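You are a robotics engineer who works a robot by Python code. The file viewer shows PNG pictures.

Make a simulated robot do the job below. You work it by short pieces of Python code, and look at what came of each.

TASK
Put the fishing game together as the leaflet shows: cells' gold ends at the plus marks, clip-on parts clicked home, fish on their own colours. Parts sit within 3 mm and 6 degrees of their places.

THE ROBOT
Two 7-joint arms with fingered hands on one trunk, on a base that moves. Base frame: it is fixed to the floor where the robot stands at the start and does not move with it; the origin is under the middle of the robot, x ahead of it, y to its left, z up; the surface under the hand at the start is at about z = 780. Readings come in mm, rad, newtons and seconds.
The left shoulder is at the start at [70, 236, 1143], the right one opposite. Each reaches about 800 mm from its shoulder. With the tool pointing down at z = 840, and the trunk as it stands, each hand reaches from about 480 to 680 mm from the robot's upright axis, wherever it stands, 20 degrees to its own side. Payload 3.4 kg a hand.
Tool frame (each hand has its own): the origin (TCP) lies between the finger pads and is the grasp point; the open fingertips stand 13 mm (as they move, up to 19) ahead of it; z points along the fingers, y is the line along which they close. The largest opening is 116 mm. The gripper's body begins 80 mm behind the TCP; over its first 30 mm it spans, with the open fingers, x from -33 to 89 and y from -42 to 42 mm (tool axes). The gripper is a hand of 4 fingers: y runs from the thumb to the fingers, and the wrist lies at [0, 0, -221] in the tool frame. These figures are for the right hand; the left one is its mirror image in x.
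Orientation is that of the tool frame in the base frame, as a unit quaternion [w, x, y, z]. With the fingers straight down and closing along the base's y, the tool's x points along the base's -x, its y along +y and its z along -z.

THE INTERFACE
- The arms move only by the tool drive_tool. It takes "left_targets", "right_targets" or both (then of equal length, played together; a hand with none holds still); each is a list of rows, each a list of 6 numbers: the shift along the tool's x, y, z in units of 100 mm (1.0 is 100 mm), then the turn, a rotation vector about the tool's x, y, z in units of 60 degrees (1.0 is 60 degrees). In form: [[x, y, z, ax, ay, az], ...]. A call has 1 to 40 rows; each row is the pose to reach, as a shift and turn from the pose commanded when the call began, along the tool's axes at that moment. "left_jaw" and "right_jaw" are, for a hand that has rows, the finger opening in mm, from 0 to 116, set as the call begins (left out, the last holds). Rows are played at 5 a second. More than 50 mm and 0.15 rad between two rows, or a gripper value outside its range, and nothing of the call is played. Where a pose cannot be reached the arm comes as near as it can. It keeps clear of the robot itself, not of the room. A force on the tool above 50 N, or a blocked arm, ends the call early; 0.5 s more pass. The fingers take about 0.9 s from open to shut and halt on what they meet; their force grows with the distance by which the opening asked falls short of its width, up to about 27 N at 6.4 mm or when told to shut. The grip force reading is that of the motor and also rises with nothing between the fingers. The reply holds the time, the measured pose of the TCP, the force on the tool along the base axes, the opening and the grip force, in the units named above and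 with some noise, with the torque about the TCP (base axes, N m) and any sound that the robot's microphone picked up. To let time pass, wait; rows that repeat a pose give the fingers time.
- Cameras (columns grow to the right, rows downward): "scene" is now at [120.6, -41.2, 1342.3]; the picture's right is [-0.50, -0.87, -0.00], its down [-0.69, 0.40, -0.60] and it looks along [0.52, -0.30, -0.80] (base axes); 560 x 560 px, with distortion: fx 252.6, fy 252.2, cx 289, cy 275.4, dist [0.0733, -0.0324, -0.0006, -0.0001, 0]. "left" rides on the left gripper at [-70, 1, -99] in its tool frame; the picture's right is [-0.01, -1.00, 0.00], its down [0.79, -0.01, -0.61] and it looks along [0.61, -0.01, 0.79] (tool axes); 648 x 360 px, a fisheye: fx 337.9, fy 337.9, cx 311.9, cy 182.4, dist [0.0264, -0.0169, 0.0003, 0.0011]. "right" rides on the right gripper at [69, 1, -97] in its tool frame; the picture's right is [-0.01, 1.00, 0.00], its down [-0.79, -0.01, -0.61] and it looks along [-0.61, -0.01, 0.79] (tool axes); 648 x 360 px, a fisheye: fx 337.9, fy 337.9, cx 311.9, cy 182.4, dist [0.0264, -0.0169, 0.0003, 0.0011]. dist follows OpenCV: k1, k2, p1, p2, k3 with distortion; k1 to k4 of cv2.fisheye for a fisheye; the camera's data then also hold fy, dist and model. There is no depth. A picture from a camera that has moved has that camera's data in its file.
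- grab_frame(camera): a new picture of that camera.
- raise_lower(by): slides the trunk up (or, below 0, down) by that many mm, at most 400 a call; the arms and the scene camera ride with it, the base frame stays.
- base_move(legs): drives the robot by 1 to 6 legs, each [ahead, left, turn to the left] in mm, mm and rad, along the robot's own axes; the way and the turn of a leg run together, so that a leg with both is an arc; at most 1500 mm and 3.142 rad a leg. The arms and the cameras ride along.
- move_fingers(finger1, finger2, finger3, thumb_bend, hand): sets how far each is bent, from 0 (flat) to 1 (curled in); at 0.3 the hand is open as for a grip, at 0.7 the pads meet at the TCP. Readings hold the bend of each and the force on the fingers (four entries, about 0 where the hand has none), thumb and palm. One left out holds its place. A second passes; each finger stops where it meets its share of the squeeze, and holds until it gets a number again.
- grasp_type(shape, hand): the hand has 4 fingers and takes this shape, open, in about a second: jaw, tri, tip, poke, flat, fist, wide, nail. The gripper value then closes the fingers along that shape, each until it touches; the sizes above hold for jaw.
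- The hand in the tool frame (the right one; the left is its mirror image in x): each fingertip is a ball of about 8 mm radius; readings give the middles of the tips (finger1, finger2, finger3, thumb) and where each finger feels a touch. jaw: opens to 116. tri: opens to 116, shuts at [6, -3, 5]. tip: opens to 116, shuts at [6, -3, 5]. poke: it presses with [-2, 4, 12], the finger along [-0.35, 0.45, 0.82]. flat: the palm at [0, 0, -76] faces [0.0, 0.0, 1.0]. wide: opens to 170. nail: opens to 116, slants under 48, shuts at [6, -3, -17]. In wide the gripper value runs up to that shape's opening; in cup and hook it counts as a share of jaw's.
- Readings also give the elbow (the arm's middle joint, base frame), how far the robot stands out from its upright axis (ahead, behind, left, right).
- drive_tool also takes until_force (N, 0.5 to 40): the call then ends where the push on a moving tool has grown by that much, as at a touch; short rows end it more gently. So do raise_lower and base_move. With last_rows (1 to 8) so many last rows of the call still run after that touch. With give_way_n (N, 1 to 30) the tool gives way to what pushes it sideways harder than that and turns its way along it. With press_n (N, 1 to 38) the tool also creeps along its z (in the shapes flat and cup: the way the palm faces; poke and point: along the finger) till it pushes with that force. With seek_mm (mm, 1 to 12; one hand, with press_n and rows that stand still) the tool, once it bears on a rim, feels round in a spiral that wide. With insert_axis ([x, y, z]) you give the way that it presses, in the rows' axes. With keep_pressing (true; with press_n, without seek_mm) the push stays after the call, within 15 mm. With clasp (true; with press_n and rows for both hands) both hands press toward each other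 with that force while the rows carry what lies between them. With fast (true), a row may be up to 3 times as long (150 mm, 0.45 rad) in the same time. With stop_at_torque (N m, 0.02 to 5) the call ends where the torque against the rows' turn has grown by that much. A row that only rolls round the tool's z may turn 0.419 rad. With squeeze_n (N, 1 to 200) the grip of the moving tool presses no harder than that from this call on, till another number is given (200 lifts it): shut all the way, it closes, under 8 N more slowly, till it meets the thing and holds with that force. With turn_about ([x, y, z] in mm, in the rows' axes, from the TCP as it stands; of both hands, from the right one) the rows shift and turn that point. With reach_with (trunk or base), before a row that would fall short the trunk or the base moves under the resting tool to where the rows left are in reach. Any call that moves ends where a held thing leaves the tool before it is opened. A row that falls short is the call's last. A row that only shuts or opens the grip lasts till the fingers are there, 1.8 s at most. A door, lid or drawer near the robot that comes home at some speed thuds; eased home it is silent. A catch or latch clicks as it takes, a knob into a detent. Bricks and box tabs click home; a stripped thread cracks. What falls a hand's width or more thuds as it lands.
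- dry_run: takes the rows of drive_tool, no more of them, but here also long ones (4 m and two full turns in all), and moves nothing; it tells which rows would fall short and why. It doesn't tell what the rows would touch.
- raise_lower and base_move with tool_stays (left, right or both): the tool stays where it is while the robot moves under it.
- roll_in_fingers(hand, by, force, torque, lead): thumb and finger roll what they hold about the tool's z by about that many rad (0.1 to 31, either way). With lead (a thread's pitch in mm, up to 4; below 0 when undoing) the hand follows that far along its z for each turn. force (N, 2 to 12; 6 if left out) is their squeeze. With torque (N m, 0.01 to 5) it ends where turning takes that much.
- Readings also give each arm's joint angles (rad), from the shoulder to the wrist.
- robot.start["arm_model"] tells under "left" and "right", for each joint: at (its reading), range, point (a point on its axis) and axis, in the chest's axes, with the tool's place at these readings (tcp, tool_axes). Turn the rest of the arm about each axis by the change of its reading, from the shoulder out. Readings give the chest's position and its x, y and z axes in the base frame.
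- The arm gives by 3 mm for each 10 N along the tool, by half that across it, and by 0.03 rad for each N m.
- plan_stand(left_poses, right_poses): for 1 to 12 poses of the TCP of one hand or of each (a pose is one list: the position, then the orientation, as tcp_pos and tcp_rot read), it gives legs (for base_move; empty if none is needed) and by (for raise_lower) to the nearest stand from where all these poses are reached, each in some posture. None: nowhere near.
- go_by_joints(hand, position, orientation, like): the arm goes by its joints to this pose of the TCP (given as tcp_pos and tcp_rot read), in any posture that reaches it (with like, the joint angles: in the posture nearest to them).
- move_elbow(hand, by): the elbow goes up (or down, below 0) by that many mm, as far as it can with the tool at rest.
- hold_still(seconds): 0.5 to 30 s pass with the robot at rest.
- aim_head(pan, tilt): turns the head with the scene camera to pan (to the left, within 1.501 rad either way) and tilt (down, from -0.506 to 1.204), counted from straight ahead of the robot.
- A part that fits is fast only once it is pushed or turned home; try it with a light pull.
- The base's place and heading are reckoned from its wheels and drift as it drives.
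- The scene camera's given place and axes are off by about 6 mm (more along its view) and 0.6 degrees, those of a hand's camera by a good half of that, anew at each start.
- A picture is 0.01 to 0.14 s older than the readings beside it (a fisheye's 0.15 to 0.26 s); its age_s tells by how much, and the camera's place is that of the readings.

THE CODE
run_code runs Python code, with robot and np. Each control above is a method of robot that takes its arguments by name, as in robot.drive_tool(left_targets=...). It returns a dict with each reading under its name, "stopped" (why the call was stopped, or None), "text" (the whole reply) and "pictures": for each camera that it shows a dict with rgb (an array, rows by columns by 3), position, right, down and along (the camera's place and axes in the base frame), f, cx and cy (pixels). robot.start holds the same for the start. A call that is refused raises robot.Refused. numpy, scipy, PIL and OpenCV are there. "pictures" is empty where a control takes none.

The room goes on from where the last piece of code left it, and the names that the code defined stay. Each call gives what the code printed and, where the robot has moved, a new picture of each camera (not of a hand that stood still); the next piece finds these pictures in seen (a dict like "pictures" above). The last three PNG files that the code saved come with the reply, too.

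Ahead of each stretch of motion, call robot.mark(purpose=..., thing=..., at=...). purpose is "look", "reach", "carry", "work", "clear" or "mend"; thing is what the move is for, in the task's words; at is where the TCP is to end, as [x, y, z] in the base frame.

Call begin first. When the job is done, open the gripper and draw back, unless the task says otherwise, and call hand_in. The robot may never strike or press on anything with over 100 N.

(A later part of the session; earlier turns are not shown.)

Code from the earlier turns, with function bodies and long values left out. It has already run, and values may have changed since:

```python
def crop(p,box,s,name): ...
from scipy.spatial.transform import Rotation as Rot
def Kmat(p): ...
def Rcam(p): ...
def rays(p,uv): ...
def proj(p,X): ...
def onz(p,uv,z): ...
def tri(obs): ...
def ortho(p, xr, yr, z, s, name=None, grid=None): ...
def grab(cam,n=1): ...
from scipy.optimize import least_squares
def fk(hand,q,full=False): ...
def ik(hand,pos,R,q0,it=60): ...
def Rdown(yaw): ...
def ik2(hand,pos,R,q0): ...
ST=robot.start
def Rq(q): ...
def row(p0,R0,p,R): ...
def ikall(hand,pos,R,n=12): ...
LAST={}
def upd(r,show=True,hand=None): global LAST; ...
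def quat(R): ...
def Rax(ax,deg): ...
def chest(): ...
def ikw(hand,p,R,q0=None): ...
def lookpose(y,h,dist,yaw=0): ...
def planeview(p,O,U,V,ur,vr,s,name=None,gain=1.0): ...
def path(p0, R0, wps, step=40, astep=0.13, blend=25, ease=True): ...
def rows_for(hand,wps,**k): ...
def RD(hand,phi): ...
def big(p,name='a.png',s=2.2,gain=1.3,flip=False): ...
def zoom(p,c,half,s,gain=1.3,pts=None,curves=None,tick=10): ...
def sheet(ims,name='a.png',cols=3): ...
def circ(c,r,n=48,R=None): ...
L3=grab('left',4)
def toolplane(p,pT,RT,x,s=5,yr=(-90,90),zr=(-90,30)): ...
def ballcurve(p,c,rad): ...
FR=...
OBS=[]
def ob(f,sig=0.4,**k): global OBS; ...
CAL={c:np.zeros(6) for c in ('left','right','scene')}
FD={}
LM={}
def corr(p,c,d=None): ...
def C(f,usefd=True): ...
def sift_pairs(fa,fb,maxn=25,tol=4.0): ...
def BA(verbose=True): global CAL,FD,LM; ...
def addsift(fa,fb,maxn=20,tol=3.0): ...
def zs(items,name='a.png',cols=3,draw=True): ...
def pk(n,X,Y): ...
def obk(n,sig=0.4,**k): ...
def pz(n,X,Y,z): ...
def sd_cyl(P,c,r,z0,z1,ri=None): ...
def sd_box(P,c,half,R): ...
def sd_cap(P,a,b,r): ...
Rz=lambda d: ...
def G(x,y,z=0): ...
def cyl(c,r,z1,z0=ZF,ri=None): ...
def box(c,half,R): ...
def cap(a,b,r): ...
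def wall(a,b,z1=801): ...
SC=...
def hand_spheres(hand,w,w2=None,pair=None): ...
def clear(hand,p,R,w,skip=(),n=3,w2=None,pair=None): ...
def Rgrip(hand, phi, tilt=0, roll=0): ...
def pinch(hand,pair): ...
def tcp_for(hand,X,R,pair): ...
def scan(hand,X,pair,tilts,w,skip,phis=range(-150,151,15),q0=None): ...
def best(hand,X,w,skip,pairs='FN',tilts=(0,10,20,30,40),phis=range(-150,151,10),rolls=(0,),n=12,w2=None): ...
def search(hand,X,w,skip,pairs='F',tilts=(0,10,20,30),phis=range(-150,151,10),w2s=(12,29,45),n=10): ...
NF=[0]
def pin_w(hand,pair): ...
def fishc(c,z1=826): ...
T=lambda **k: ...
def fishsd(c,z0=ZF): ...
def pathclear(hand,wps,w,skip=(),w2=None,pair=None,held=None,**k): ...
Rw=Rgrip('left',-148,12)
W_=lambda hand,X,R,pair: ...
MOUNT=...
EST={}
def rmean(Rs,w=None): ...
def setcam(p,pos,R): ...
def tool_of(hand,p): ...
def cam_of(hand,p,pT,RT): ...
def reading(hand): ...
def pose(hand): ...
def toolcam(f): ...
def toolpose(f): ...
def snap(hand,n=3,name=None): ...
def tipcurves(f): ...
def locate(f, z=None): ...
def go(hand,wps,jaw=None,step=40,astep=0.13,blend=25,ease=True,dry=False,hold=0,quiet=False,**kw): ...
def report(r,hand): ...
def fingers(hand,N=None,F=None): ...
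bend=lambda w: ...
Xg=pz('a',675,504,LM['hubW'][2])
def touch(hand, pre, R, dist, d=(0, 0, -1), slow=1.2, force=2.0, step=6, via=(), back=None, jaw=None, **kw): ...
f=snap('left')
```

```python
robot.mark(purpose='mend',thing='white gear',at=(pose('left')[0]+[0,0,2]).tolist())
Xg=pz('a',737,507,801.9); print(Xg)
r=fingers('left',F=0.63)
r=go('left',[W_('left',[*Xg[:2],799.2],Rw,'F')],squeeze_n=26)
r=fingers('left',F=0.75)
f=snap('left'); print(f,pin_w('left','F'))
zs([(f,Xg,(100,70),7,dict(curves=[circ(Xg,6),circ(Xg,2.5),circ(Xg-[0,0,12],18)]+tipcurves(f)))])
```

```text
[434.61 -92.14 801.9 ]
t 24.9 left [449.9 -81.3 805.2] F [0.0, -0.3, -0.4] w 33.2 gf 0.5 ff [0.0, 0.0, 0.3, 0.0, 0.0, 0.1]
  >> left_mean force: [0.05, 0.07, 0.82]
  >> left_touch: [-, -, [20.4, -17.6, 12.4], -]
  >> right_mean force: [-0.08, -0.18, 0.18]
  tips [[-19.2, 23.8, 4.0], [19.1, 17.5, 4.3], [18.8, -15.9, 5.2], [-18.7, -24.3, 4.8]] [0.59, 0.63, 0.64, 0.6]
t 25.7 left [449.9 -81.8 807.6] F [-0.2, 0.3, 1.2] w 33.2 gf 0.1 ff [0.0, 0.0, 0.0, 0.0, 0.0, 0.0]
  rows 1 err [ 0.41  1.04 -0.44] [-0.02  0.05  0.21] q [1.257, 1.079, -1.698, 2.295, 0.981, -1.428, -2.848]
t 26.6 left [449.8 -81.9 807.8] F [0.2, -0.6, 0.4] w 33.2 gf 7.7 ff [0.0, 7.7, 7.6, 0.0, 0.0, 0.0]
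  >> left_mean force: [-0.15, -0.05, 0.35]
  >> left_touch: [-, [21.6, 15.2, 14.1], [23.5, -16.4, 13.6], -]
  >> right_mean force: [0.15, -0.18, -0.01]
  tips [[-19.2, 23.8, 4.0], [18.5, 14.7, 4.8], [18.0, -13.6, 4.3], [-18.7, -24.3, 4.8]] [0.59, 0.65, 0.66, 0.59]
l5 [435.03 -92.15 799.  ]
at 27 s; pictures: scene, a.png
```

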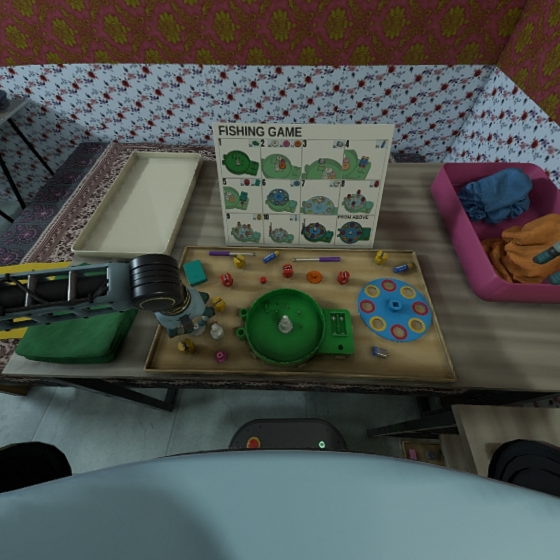

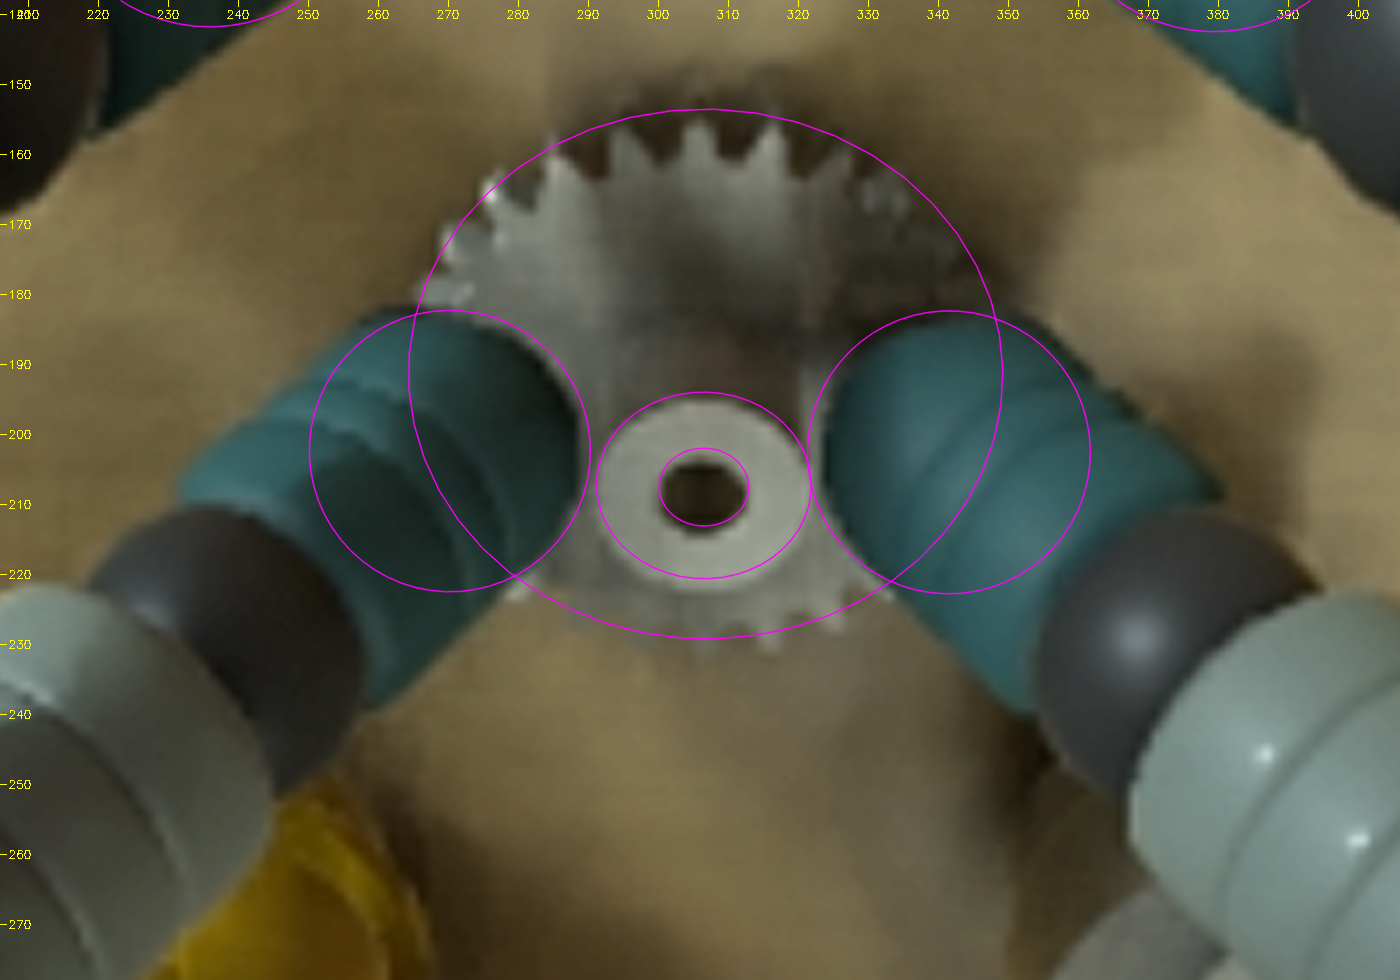

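```python
Pw=np.r_[LM['pinW'][:2],0]
robot.mark(purpose='carry',thing='white gear',at=tcp_for('left',Pw+[0,0,804],Rgrip('left',-10,12),'F').tolist())
x0=pin_w('left','F')
r=go('left',[W_('left',x0+[0,0,42],Rw,'F')],step=10)
print(r['left_fingertips'])
f=snap('left'); print(f,pin_w('left','F'))
Xh=Xg+pin_w('left','F')-x0
zs([(f,Xh,(100,70),7,dict(curves=[circ(Xh,6),circ(Xh,2.5),circ(Xh-[0,0,12],18)]+tipcurves(f)))])
```

```text
t 28.3 left [449.1 -82.2 850.7] F [0.3, -0.3, 0.6] w 33.2 gf 7.8 ff [0.1, 7.5, 7.5, 0.0, 0.0, 0.0]
  >> left_touch: [-, [21.8, 16.5, 13.7], [22.5, -15.8, 13.8], -]
  rows 6 err [-0.8   0.65  0.86] [-0.04  0.17  0.1 ] q [1.326, 1.107, -1.627, 2.356, 1.096, -1.511, -2.861]
[[-19.2, 23.8, 4.0], [18.5, 14.7, 4.8], [18.0, -13.6, 4.3], [-18.7, -24.3, 4.8]]
l6 [435.2  -92.43 841.7 ]
at 28 s; pictures: scene, left, a.png
```

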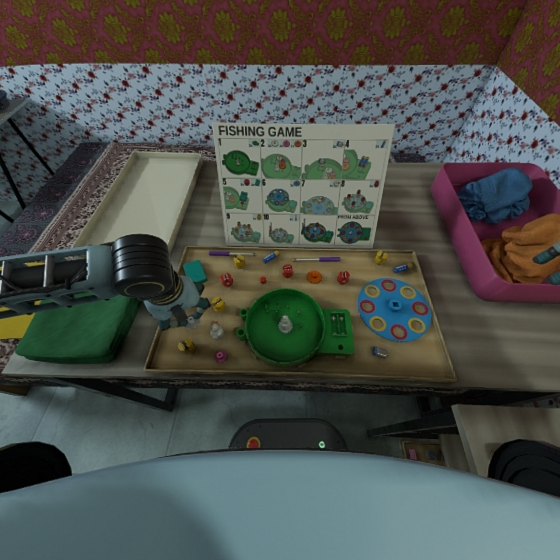

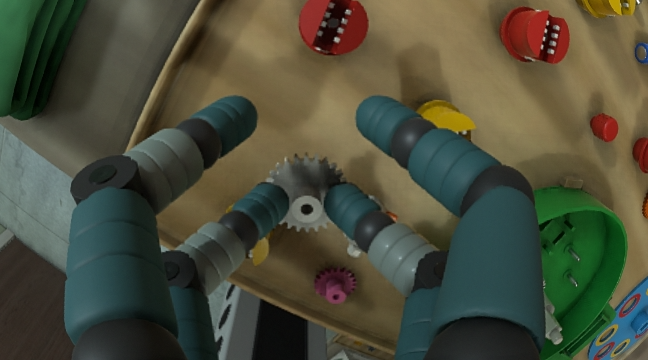

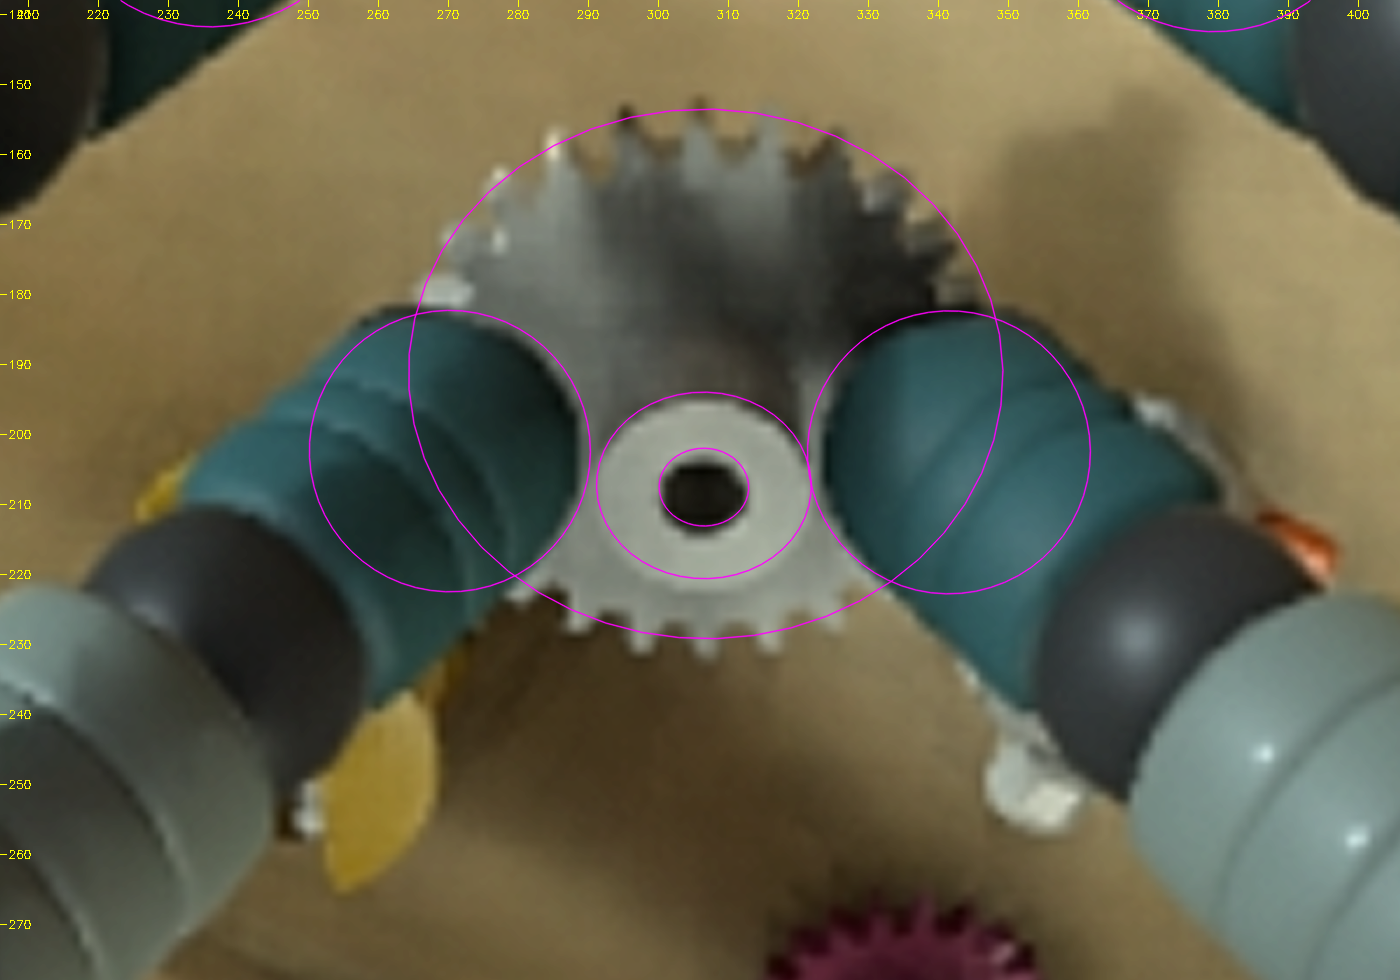

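```python
Rp=Rgrip('left',-10,12)
wps=[W_('left',[445,-130,872],Rgrip('left',-120,12),'F'),W_('left',Pw+[0,0,874],Rp,'F')]
del SC['gearW']
print(pathclear('left',wps,14,w2=33,pair='F'))
r=go('left',wps,dry=True)
f=snap('left',4); print(f,pin_w('left','F'))
L=[LM[k] for k in ('pinW','pinP','pinO','spin','HF','HN','btnH','plusL','plusR')]
zs([(f,(306,150),(130,90),5.5,dict(pts=L))])
```

```text
[(25.7, 'sp3', 'tipN', [464.0, -278.0, 883.0]), (29.0, 'yA', 'tipF', [451.0, -88.0, 855.0]), (30.1, 'duck', 'tipF', [451.0, -88.0, 855.0]), (31.3, 'rA', 'tipN', [451.0, -88.0, 855.0])]
t 33.3 left [ 463.1 -297.8  880.5] F [0.0, -0.4, 0.6] w 33.2 gf 7.0 ff [0.1, 7.4, 7.4, 0.1, 0.1, 0.0]
  >> left_touch: [-, [22.9, 16.3, 13.9], [22.6, -15.3, 14.1], -]
  rows 20 err [-2.51 -0.51 -2.34] [ 0.39 -0.15 -0.43] q [1.34, 0.267, -1.452, 1.642, 1.543, -1.724, -0.374]
l7 [ 480.78 -300.75  872.37]
at 33 s; pictures: scene, left, a.png
```

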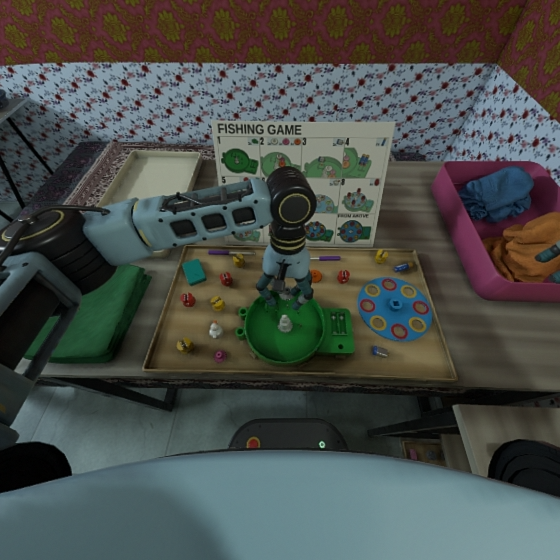

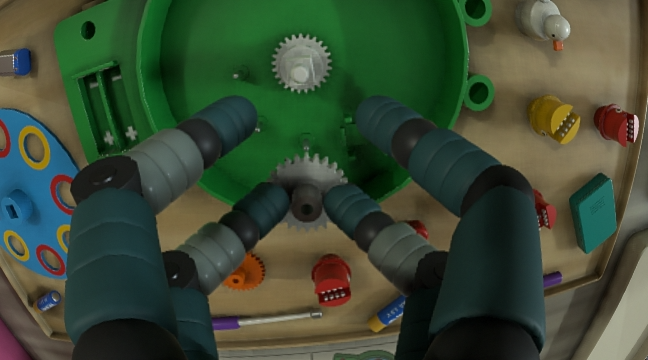

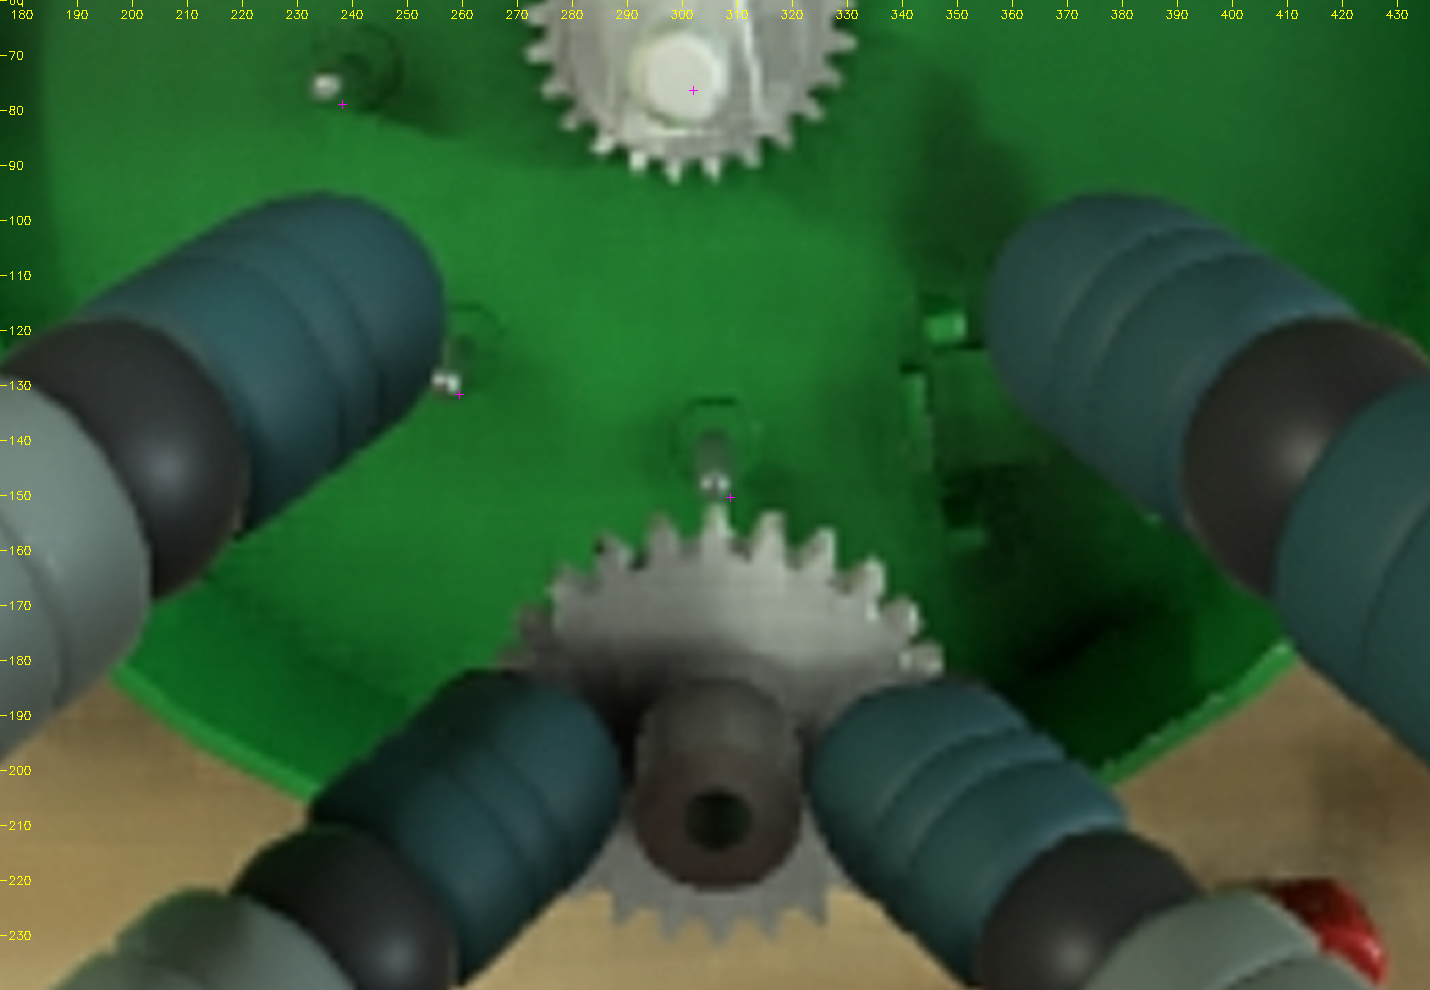

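```python
obk('a',pinO=(325,86),pinP=(447,382),pinW=(715,484),spin=(680,77),cNR=(946,326))
gear_uv=pk('a',718,818)[1]; print(gear_uv)
zs([(f,(478,50),(40,60),5),(f,(103,85),(40,60),5),(f,(35,175),(40,60),5),(f,(545,60),(40,60),5),(f,(245,280),(40,60),5),(f,(302,62),(40,60),5),(f,(605,130),(40,60),5),(f,(335,290),(40,60),5)],'b.png',4)
```

```text
[306.55 208.73]
at 33 s; pictures: b.png
```

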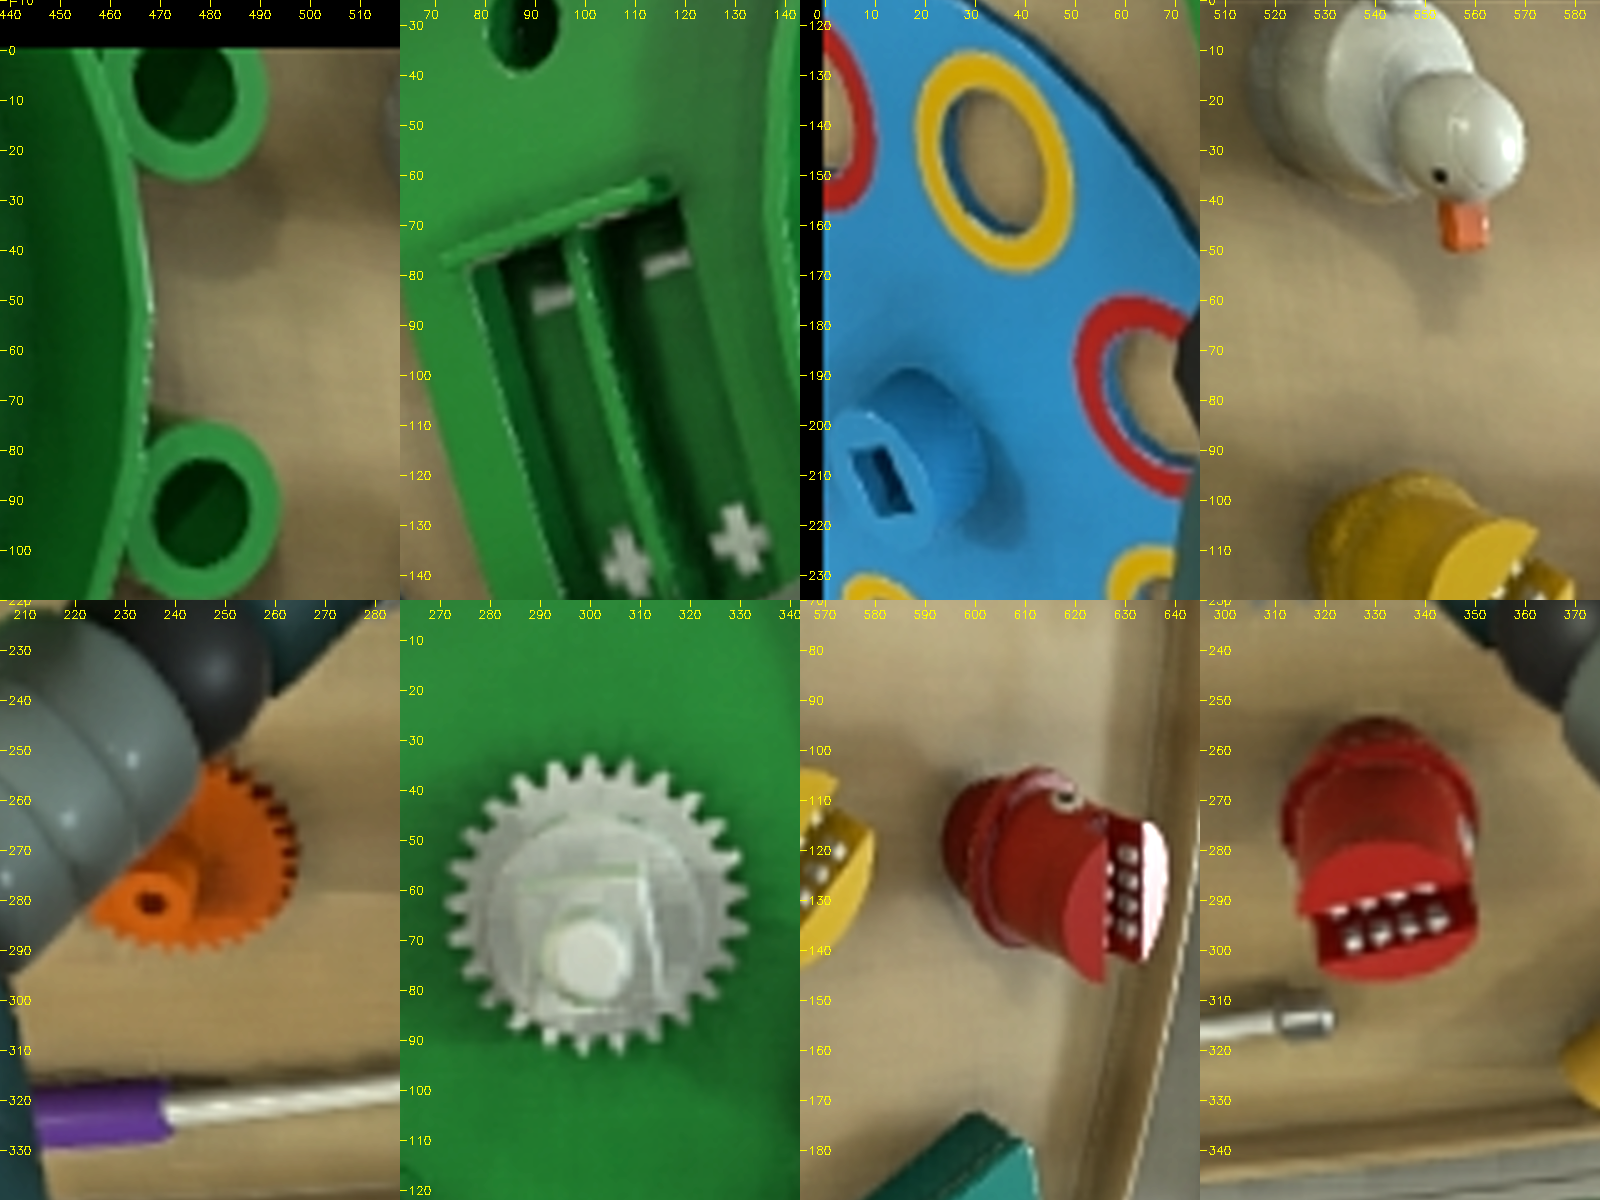

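```python
obk('b',HN=(185,89),HF=(201,512),btnH=(523,30),plusL=(740,541),plusR=(627,566),dhub=(882,483),dNL=(995,161),hubO=(151,903))
obk('b',0.7,beak=(1464,228))
ob('L2',0.7,beak=(305,224.7)); ob('L3',0.7,beak=(309.3,280.3)); ob('L1',0.7,beak=(125.3,72.3))
import inspect
BA()
EST['left']=toolpose(f)
def held_from(f,uv,zrel):
    # point of a held thing: on the picture's ray, zrel above the far or near pinch level (world vertical)
    return onz(C(f),uv,zrel)[0]
pf=pin_w('left','F'); hub=onz(C(f),gear_uv,pf[2]+2.9)[0]; print('pinch',pf,'hub',hub,'pin',LM['pinW'],onz(C(f),[o[2] for o in OBS if o[0]==f and o[1]=='pinW'],LM['pinW'][2]))
```

```text
cost 30.5 n 426
left [ 1.8  -1.04  3.04] [0.03 0.13 0.21]
right [ 1.45 -0.3  -8.16] [ 0.03  0.16 -0.03]
scene [ 9.36 -4.01 -6.49] [ 0.13 -0.12  0.14]
L1 21 rms 0.31 worst pinO 1.03 [-0.24 -0.06  0.22] [-0.02  0.09  0.03]
L2 32 rms 0.20 worst _L2L312 0.57 [ 0.4  -0.55 -0.15] [-0.   -0.05  0.02]
L3 25 rms 0.16 worst _L2L312 0.51 [-0.27  0.41 -0.12] [0.08 0.05 0.01]
LA 20 rms 0.25 worst _LALB26 0.53 [ 0.38 -0.09  0.2 ] [ 0.04 -0.09 -0.08]
LB2 20 rms 0.25 worst _LALB217 0.51 [-0.38  0.09 -0.2 ] [-0.    0.09  0.02]
R1 12 rms 0.36 worst pinW 0.70 [-0.09  0.06  0.1 ] [0.02 0.   0.02]
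S1 19 rms 0.20 worst HF 0.37 [-0.01 -0.13  0.02] [-0.03  0.01 -0.01]
S3 1 rms 0.10 worst hubW2 0.10 [0.02 0.06 0.03] [ 0.04 -0.02  0.01]
l1 1 rms 0.04 worst hubW2 0.04 [-0.13  0.   -0.  ] [ 0.    0.02 -0.02]
l2 1 rms 0.04 worst hubW2 0.04 [ 0.11 -0.07 -0.03] [-0.01 -0.01  0.01]
l7 14 rms 0.16 worst pinW 0.31 [ 0.23  0.25 -0.07] [ 0.03 -0.03  0.01]
hubW [434.89 -29.93 800.94] 4
pinW [ 481.93 -301.2   804.97] 5
pinP [ 465.57 -326.49  805.45] 5
spin [ 434.18 -295.12  846.84] 4
HF [ 461.71 -199.    813.18] 5
HN [ 413.83 -197.38  813.2 ] 5
hubP [ 368.25 -155.24  801.23] 3
eye [ 429.28 -133.42  817.86] 2
pinO [ 432.93 -331.46  806.48] 4
btnH [ 381.74 -414.58  807.44] 4
plusL [ 451.52 -407.96  801.69] 3
plusR [ 450.82 -426.4   801.52] 3
dhub [ 483.94 -556.21  807.94] 4
dL [ 486.26 -494.64  791.86] 3
dNL [ 441.8  -510.47  791.58] 4
dN [ 421.93 -553.67  792.12] 3
dNR [ 438.1  -597.95  792.39] 3
dR [ 480.76 -617.79  792.32] 3
dFR [ 524.53 -601.56  792.57] 2
hubO [ 574.28 -372.04  802.99] 3
cFR [ 494.39 -275.81  799.42] 2
cNR [ 470.67 -274.55  798.83] 3
cNL [ 471.12 -252.85  798.94] 2
hubW2 [434.57 -89.87 802.01] 3
beak [ 436.51 -139.53  813.88] 4
pinch [ 481.09 -300.43  872.33] hub [ 481.8  -300.79  875.23] pin [ 481.93 -301.2   804.97] [[ 481.8  -301.33  804.97]]
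at 33 s; pictures: none, as the robot has not moved
```

```python
def intool(hand,X): p,R=pose(hand); return R.T@(np.array(X,float)-p)
def inworld(hand,x): p,R=pose(hand); return p+R@np.array(x,float)
def place(x_tool,X,R): return (np.array(X,float)-R@x_tool,R)
hub_t=intool('left',hub); Pw=np.array([481.85,-301.27,0])
wps=[place(hub_t,Pw+[0,0,825],Rp)]
print(pathclear('left',[place(hub_t,Pw+[0,0,806],Rp)],14,w2=32,pair='F',skip=('pfloor','pinW')))
r=go('left',wps,step=20)
f=snap('left',4); print(f,pin_w('left','F'),inworld('left',hub_t))
L=[LM[k] for k in ('pinW','pinP','pinO','spin','HF','HN','btnH','plusL','plusR','cNR')]
zs([(f,(306,150),(130,90),5.5,dict(pts=L+[inworld('left',hub_t)]))])
zs([(f,LM['HF'],30,6,dict(pts=L)),(f,LM['HN'],30,6,dict(pts=L)),(f,LM['btnH'],30,6,dict(pts=L))],'b.png')
```

```text
[(3.7, 'cFR', 'tipF', [464.0, -298.0, 812.0]), (4.2, 'pinP', 'tipF', [464.0, -298.0, 812.0]), (4.7, 'pinO', 'tipN', [464.0, -298.0, 812.0]), (5.5, 'sp1', 'tipN', [464.0, -298.0, 821.0])]
t 34.7 left [ 462.9 -296.9  830. ] F [-0.5, -0.3, -0.1] w 33.2 gf 7.3 ff [0.1, 7.4, 7.5, 0.1, 0.0, 0.0]
  >> left_touch: [-, [21.9, 15.9, 13.4], [23.0, -15.6, 13.9], -]
  rows 4 err [-0.95  0.98 -0.94] [-0.14 -0.12 -0.02] q [1.258, 0.269, -1.508, 1.607, 1.459, -1.639, -0.405]
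l8 [ 480.36 -300.72  821.55] [ 481.08 -301.06  824.45]
at 35 s; pictures: scene, left, a.png, b.png
```

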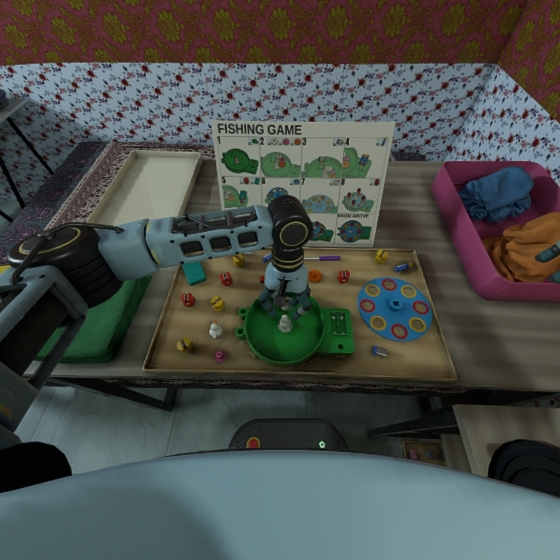

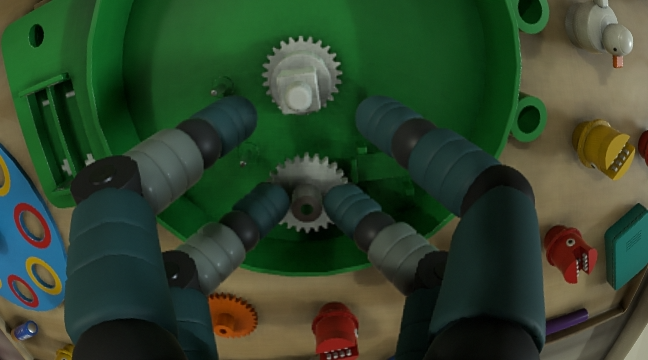

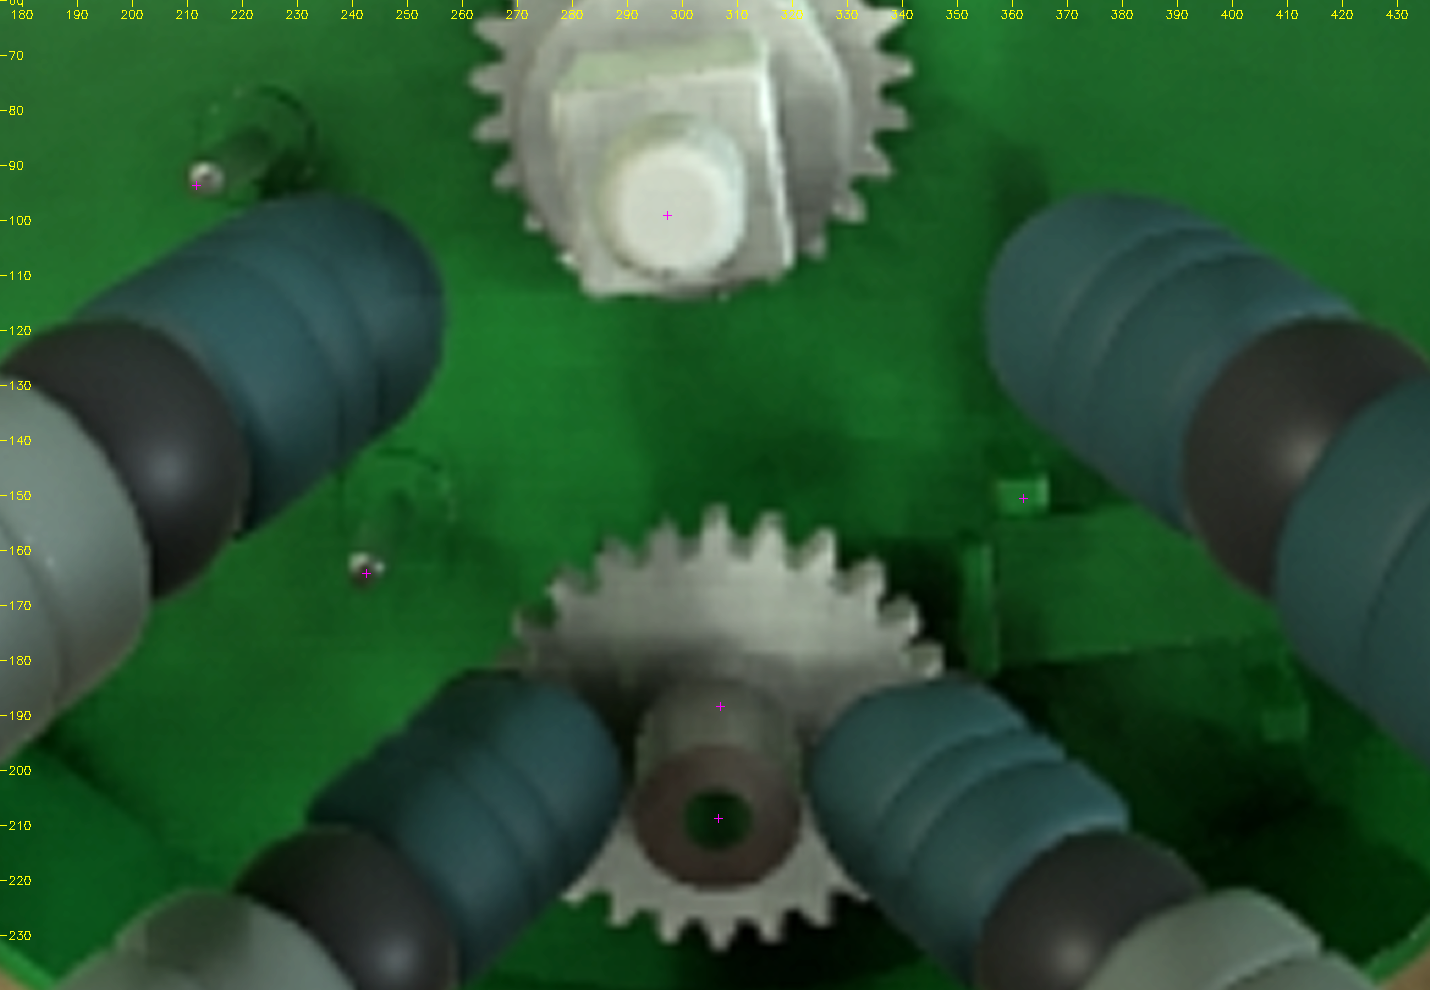

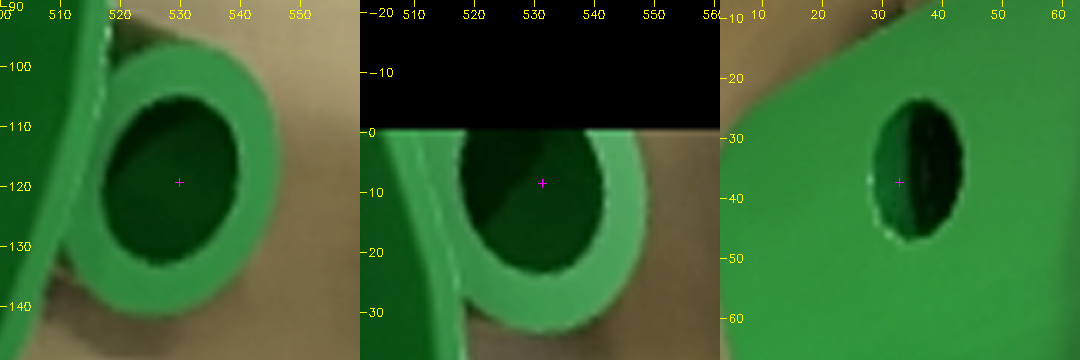

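```python
obk('a',pinO=(205,178),pinP=(366,569),spin=(675,209),cNR=(1022,497),cFL=(1284,720))
obk('b',HF=(171,180),btnH=(917,169))
sq=[pk('a',*c)[1] for c in ((555,97),(765,68),(792,262),(585,293))]; fsq=f
BA(False); print(CAL['left'][:3],np.degrees(CAL['left'][3:]),FD[f][:3])
for k in ('pinW','pinP','pinO','spin','HF','HN','btnH','cFL'): print(k,LM[k])
S_=onz(C(f),sq,838); print(S_,S_.mean(0),[round(np.degrees(np.arctan2(*(S_[(i+1)%4]-S_[i])[[1,0]])),1) for i in range(4)],np.linalg.norm(S_[1]-S_[0]))
EST['left']=toolpose(f); pf=pin_w('left','F'); hub=onz(C(f),gear_uv,pf[2]+2.9)[0]; hub_t=intool('left',hub); print(hub,hub_t)
Pw=np.r_[LM['pinW'][:2],0]
p_,R_=place(hub_t,Pw+[0,0,823.5],Rp)
r=touch('left',p_,Rp,17.5,slow=1.3,force=2.0)
print(inworld('left',hub_t))
f=snap('left',3)
zs([(f,(306,180),(100,70),7,dict(gain=1.8))])
```

```text
[ 1.74 -0.9   2.99] [0.09 0.15 0.19] [ 0.09 -0.14  0.66]
pinW [ 481.95 -301.11  804.51]
pinP [ 465.62 -326.58  805.11]
pinO [ 432.91 -331.38  805.56]
spin [ 434.2  -294.92  846.51]
HF [ 461.71 -198.95  812.8 ]
HN [ 413.87 -197.24  812.94]
btnH [ 381.4  -414.66  806.19]
cFL [ 495.48 -253.53  797.81]
[[ 428.49 -300.74  838.  ]
 [ 428.91 -289.3   838.  ]
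 [ 439.84 -289.59  838.  ]
 [ 439.63 -301.23  838.  ]] [ 434.22 -295.22  838.  ] [np.float64(87.9), np.float64(-1.5), np.float64(-91.0), np.float64(177.5)] 11.452692654677858
[ 481.16 -301.07  825.08] [19.16  0.21  2.  ]
t 36.3 left [ 463.6 -296.7  826.6] F [-0.8, 0.2, -0.7] w 33.2 gf 7.6 ff [0.0, 7.5, 7.4, 0.0, 0.0, 0.0]
  >> left_touch: [-, [22.1, 15.6, 14.6], [23.5, -16.0, 14.9], -]
  >> stopped in row 6 (left hand): the force on the tool changed by as much as was asked; the commanded pose now lies on the row's line, as far along as the tool got
  went 2.8 of 17.5 off line [-0.34  1.02  0.  ] stopped stopped in row 6 (left hand): the force on the tool changed by as much as was asked; the commanded pose now lies on the row's line, as far along as the tool got
[ 481.87 -300.86  820.67]
at 36 s; pictures: scene, left, a.png
```

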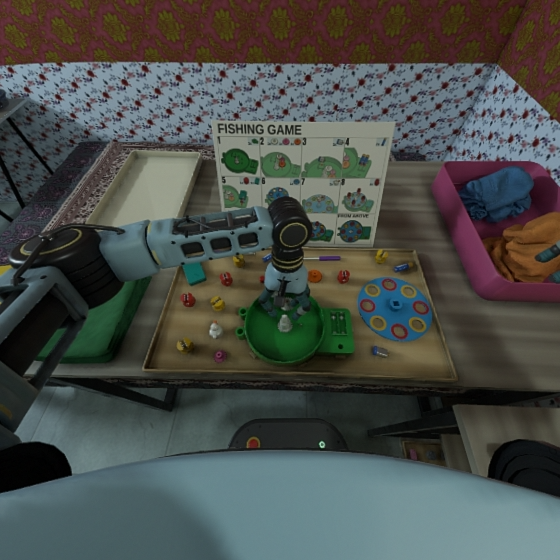

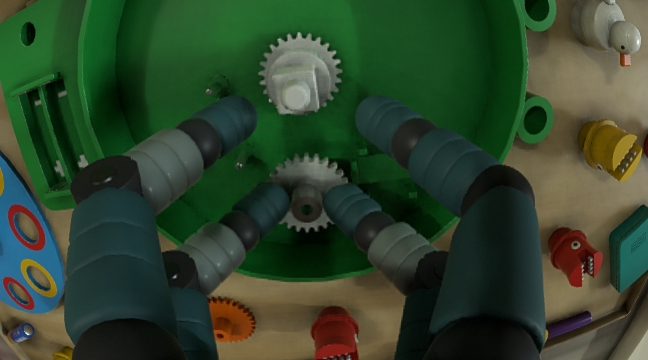

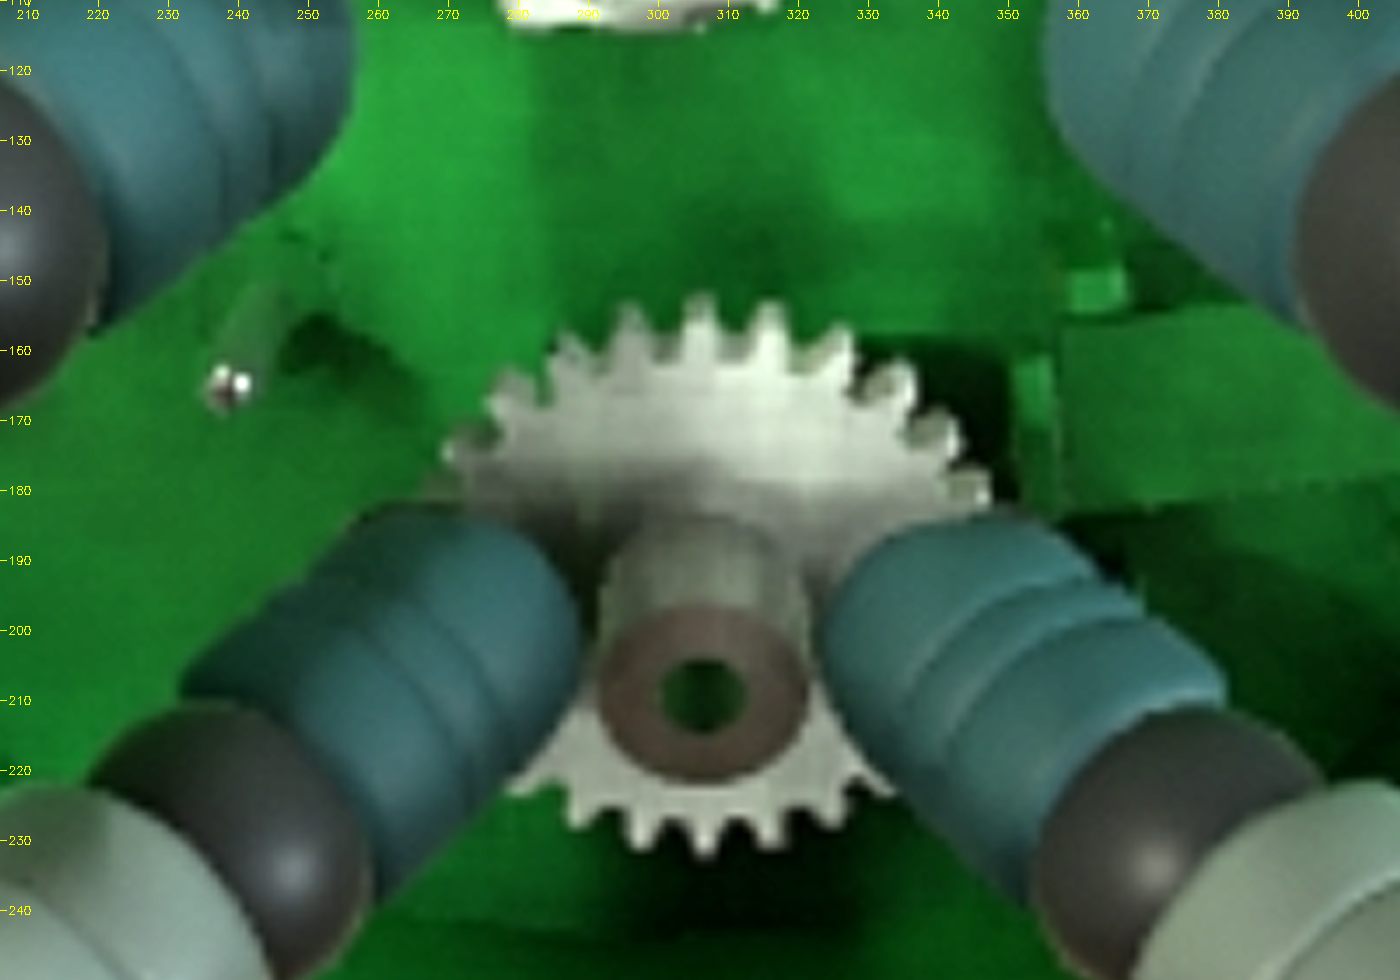

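```python
L=[LM[k] for k in ('pinW','pinP','pinO','spin','HF','HN','btnH','cNR')]
zs([(f,LM[k],22,9,dict(pts=L,gain=1.5)) for k in ('pinP','pinO','spin','HF','btnH','cNR')],'b.png')
```

```text
at 36 s; pictures: b.png
```

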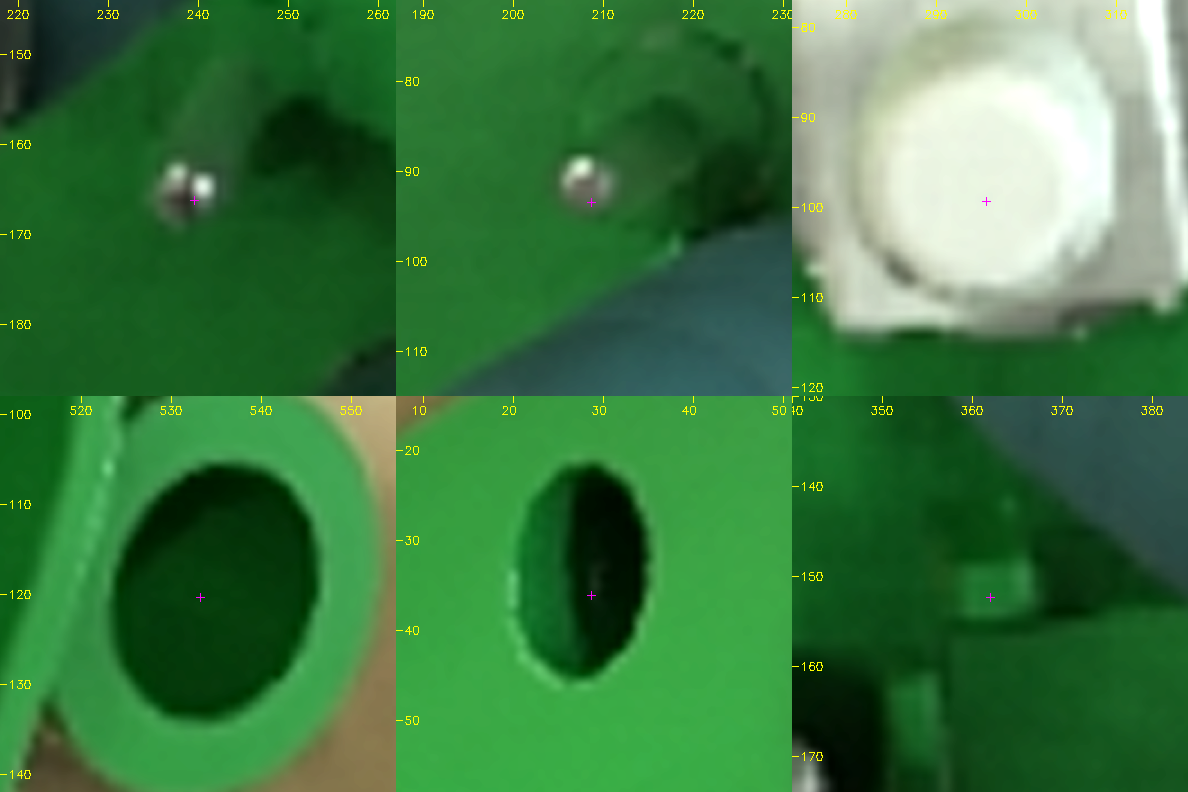

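```python
obk('b',pinP=(186,194),pinO=(587,182),spin=(978,182),HF=(215,591),btnH=(582,572),cNR=(998,590))
locate(f)
print('hub',inworld('left',hub_t),'pin',LM['pinW'])
# the gear's own tilt in the hand: overlay
hb=inworld('left',hub_t)
zs([(f,hb,(60,60),9,dict(gain=1.8,curves=[circ(hb,6),circ(hb,2.5),circ(hb-[0,0,11.5],18),circ(hb-[0,0,11.5],6)]))])
print(np.degrees(Rot.from_matrix(pose('left')[1]@Rp.T).as_rotvec()))
```

```text
locate l9 [ 0.72  0.07 -0.95] [-0.12 -0.03  0.13] res {'pinP': [0.2, -0.5], 'pinO': [-0.3, 0.4], 'spin': [0.5, -0.1], 'HF': [-0.1, 0.1], 'btnH': [0.0, 0.4], 'cNR': [-0.5, -0.1]}
hub [ 482.54 -300.62  819.86] pin [ 481.95 -301.11  804.51]
[-0.2  -0.02  0.13]
at 36 s; pictures: a.png
```

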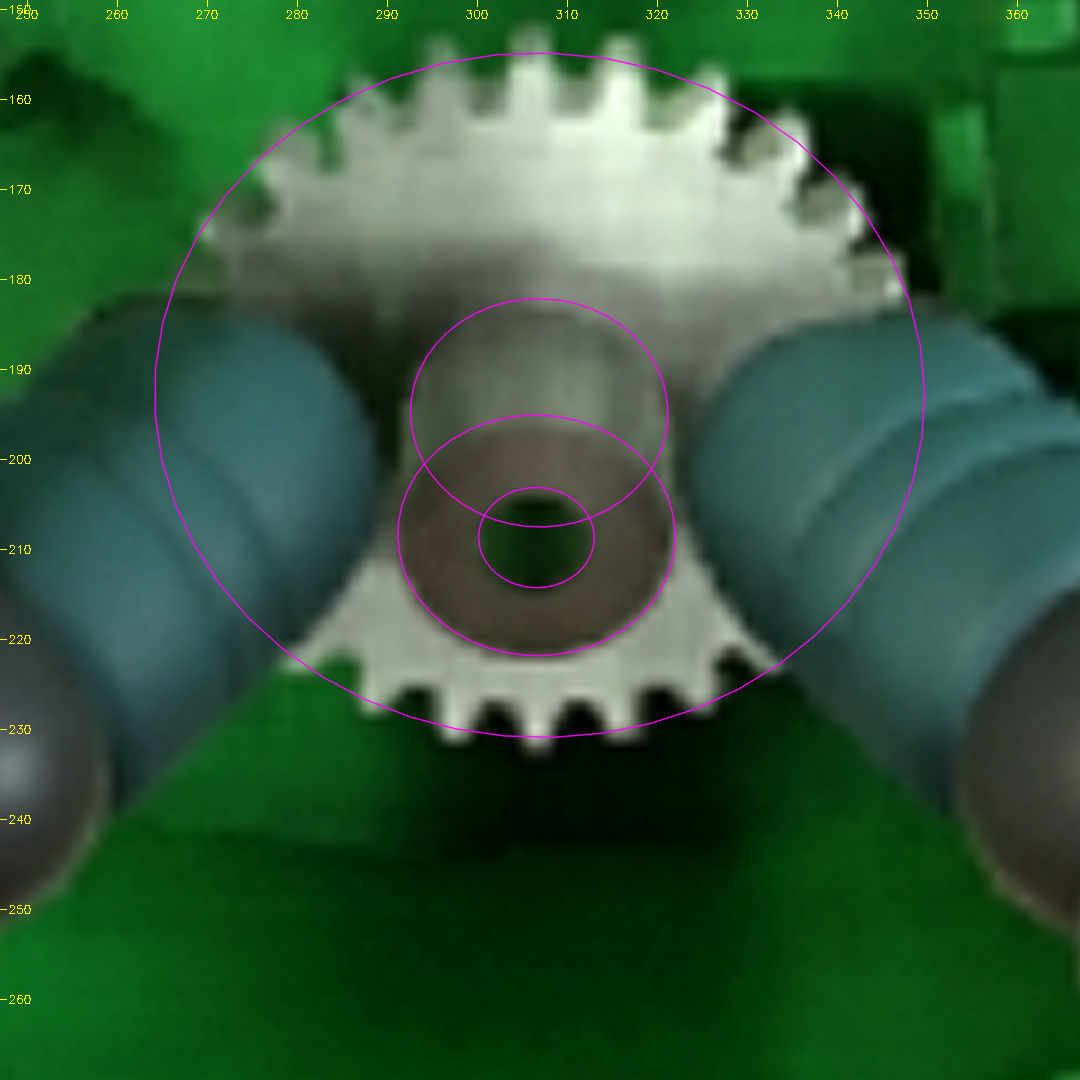

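```python
p_,R_=place(hub_t,Pw+[0,0,819.9],Rp)
r=touch('left',p_,Rp,14.5,slow=1.3,force=3.0)
print(inworld('left',hub_t))
f=snap('left',3)
zs([(f,(306,180),(100,70),7,dict(gain=1.8))])
```

```text
t 39.3 left [ 464.2 -299.   812.7] F [0.0, 0.5, 0.4] w 33.2 gf 6.9 ff [0.1, 7.3, 7.5, 0.1, 0.1, 0.0]
  >> left_touch: [-, [21.5, 16.4, 13.7], [23.6, -16.4, 14.6], -]
  went 13.1 of 14.5 off line [ 0.26 -1.28  0.  ] stopped None
[ 481.95 -301.11  805.4 ]
at 39 s; pictures: scene, left, a.png
```

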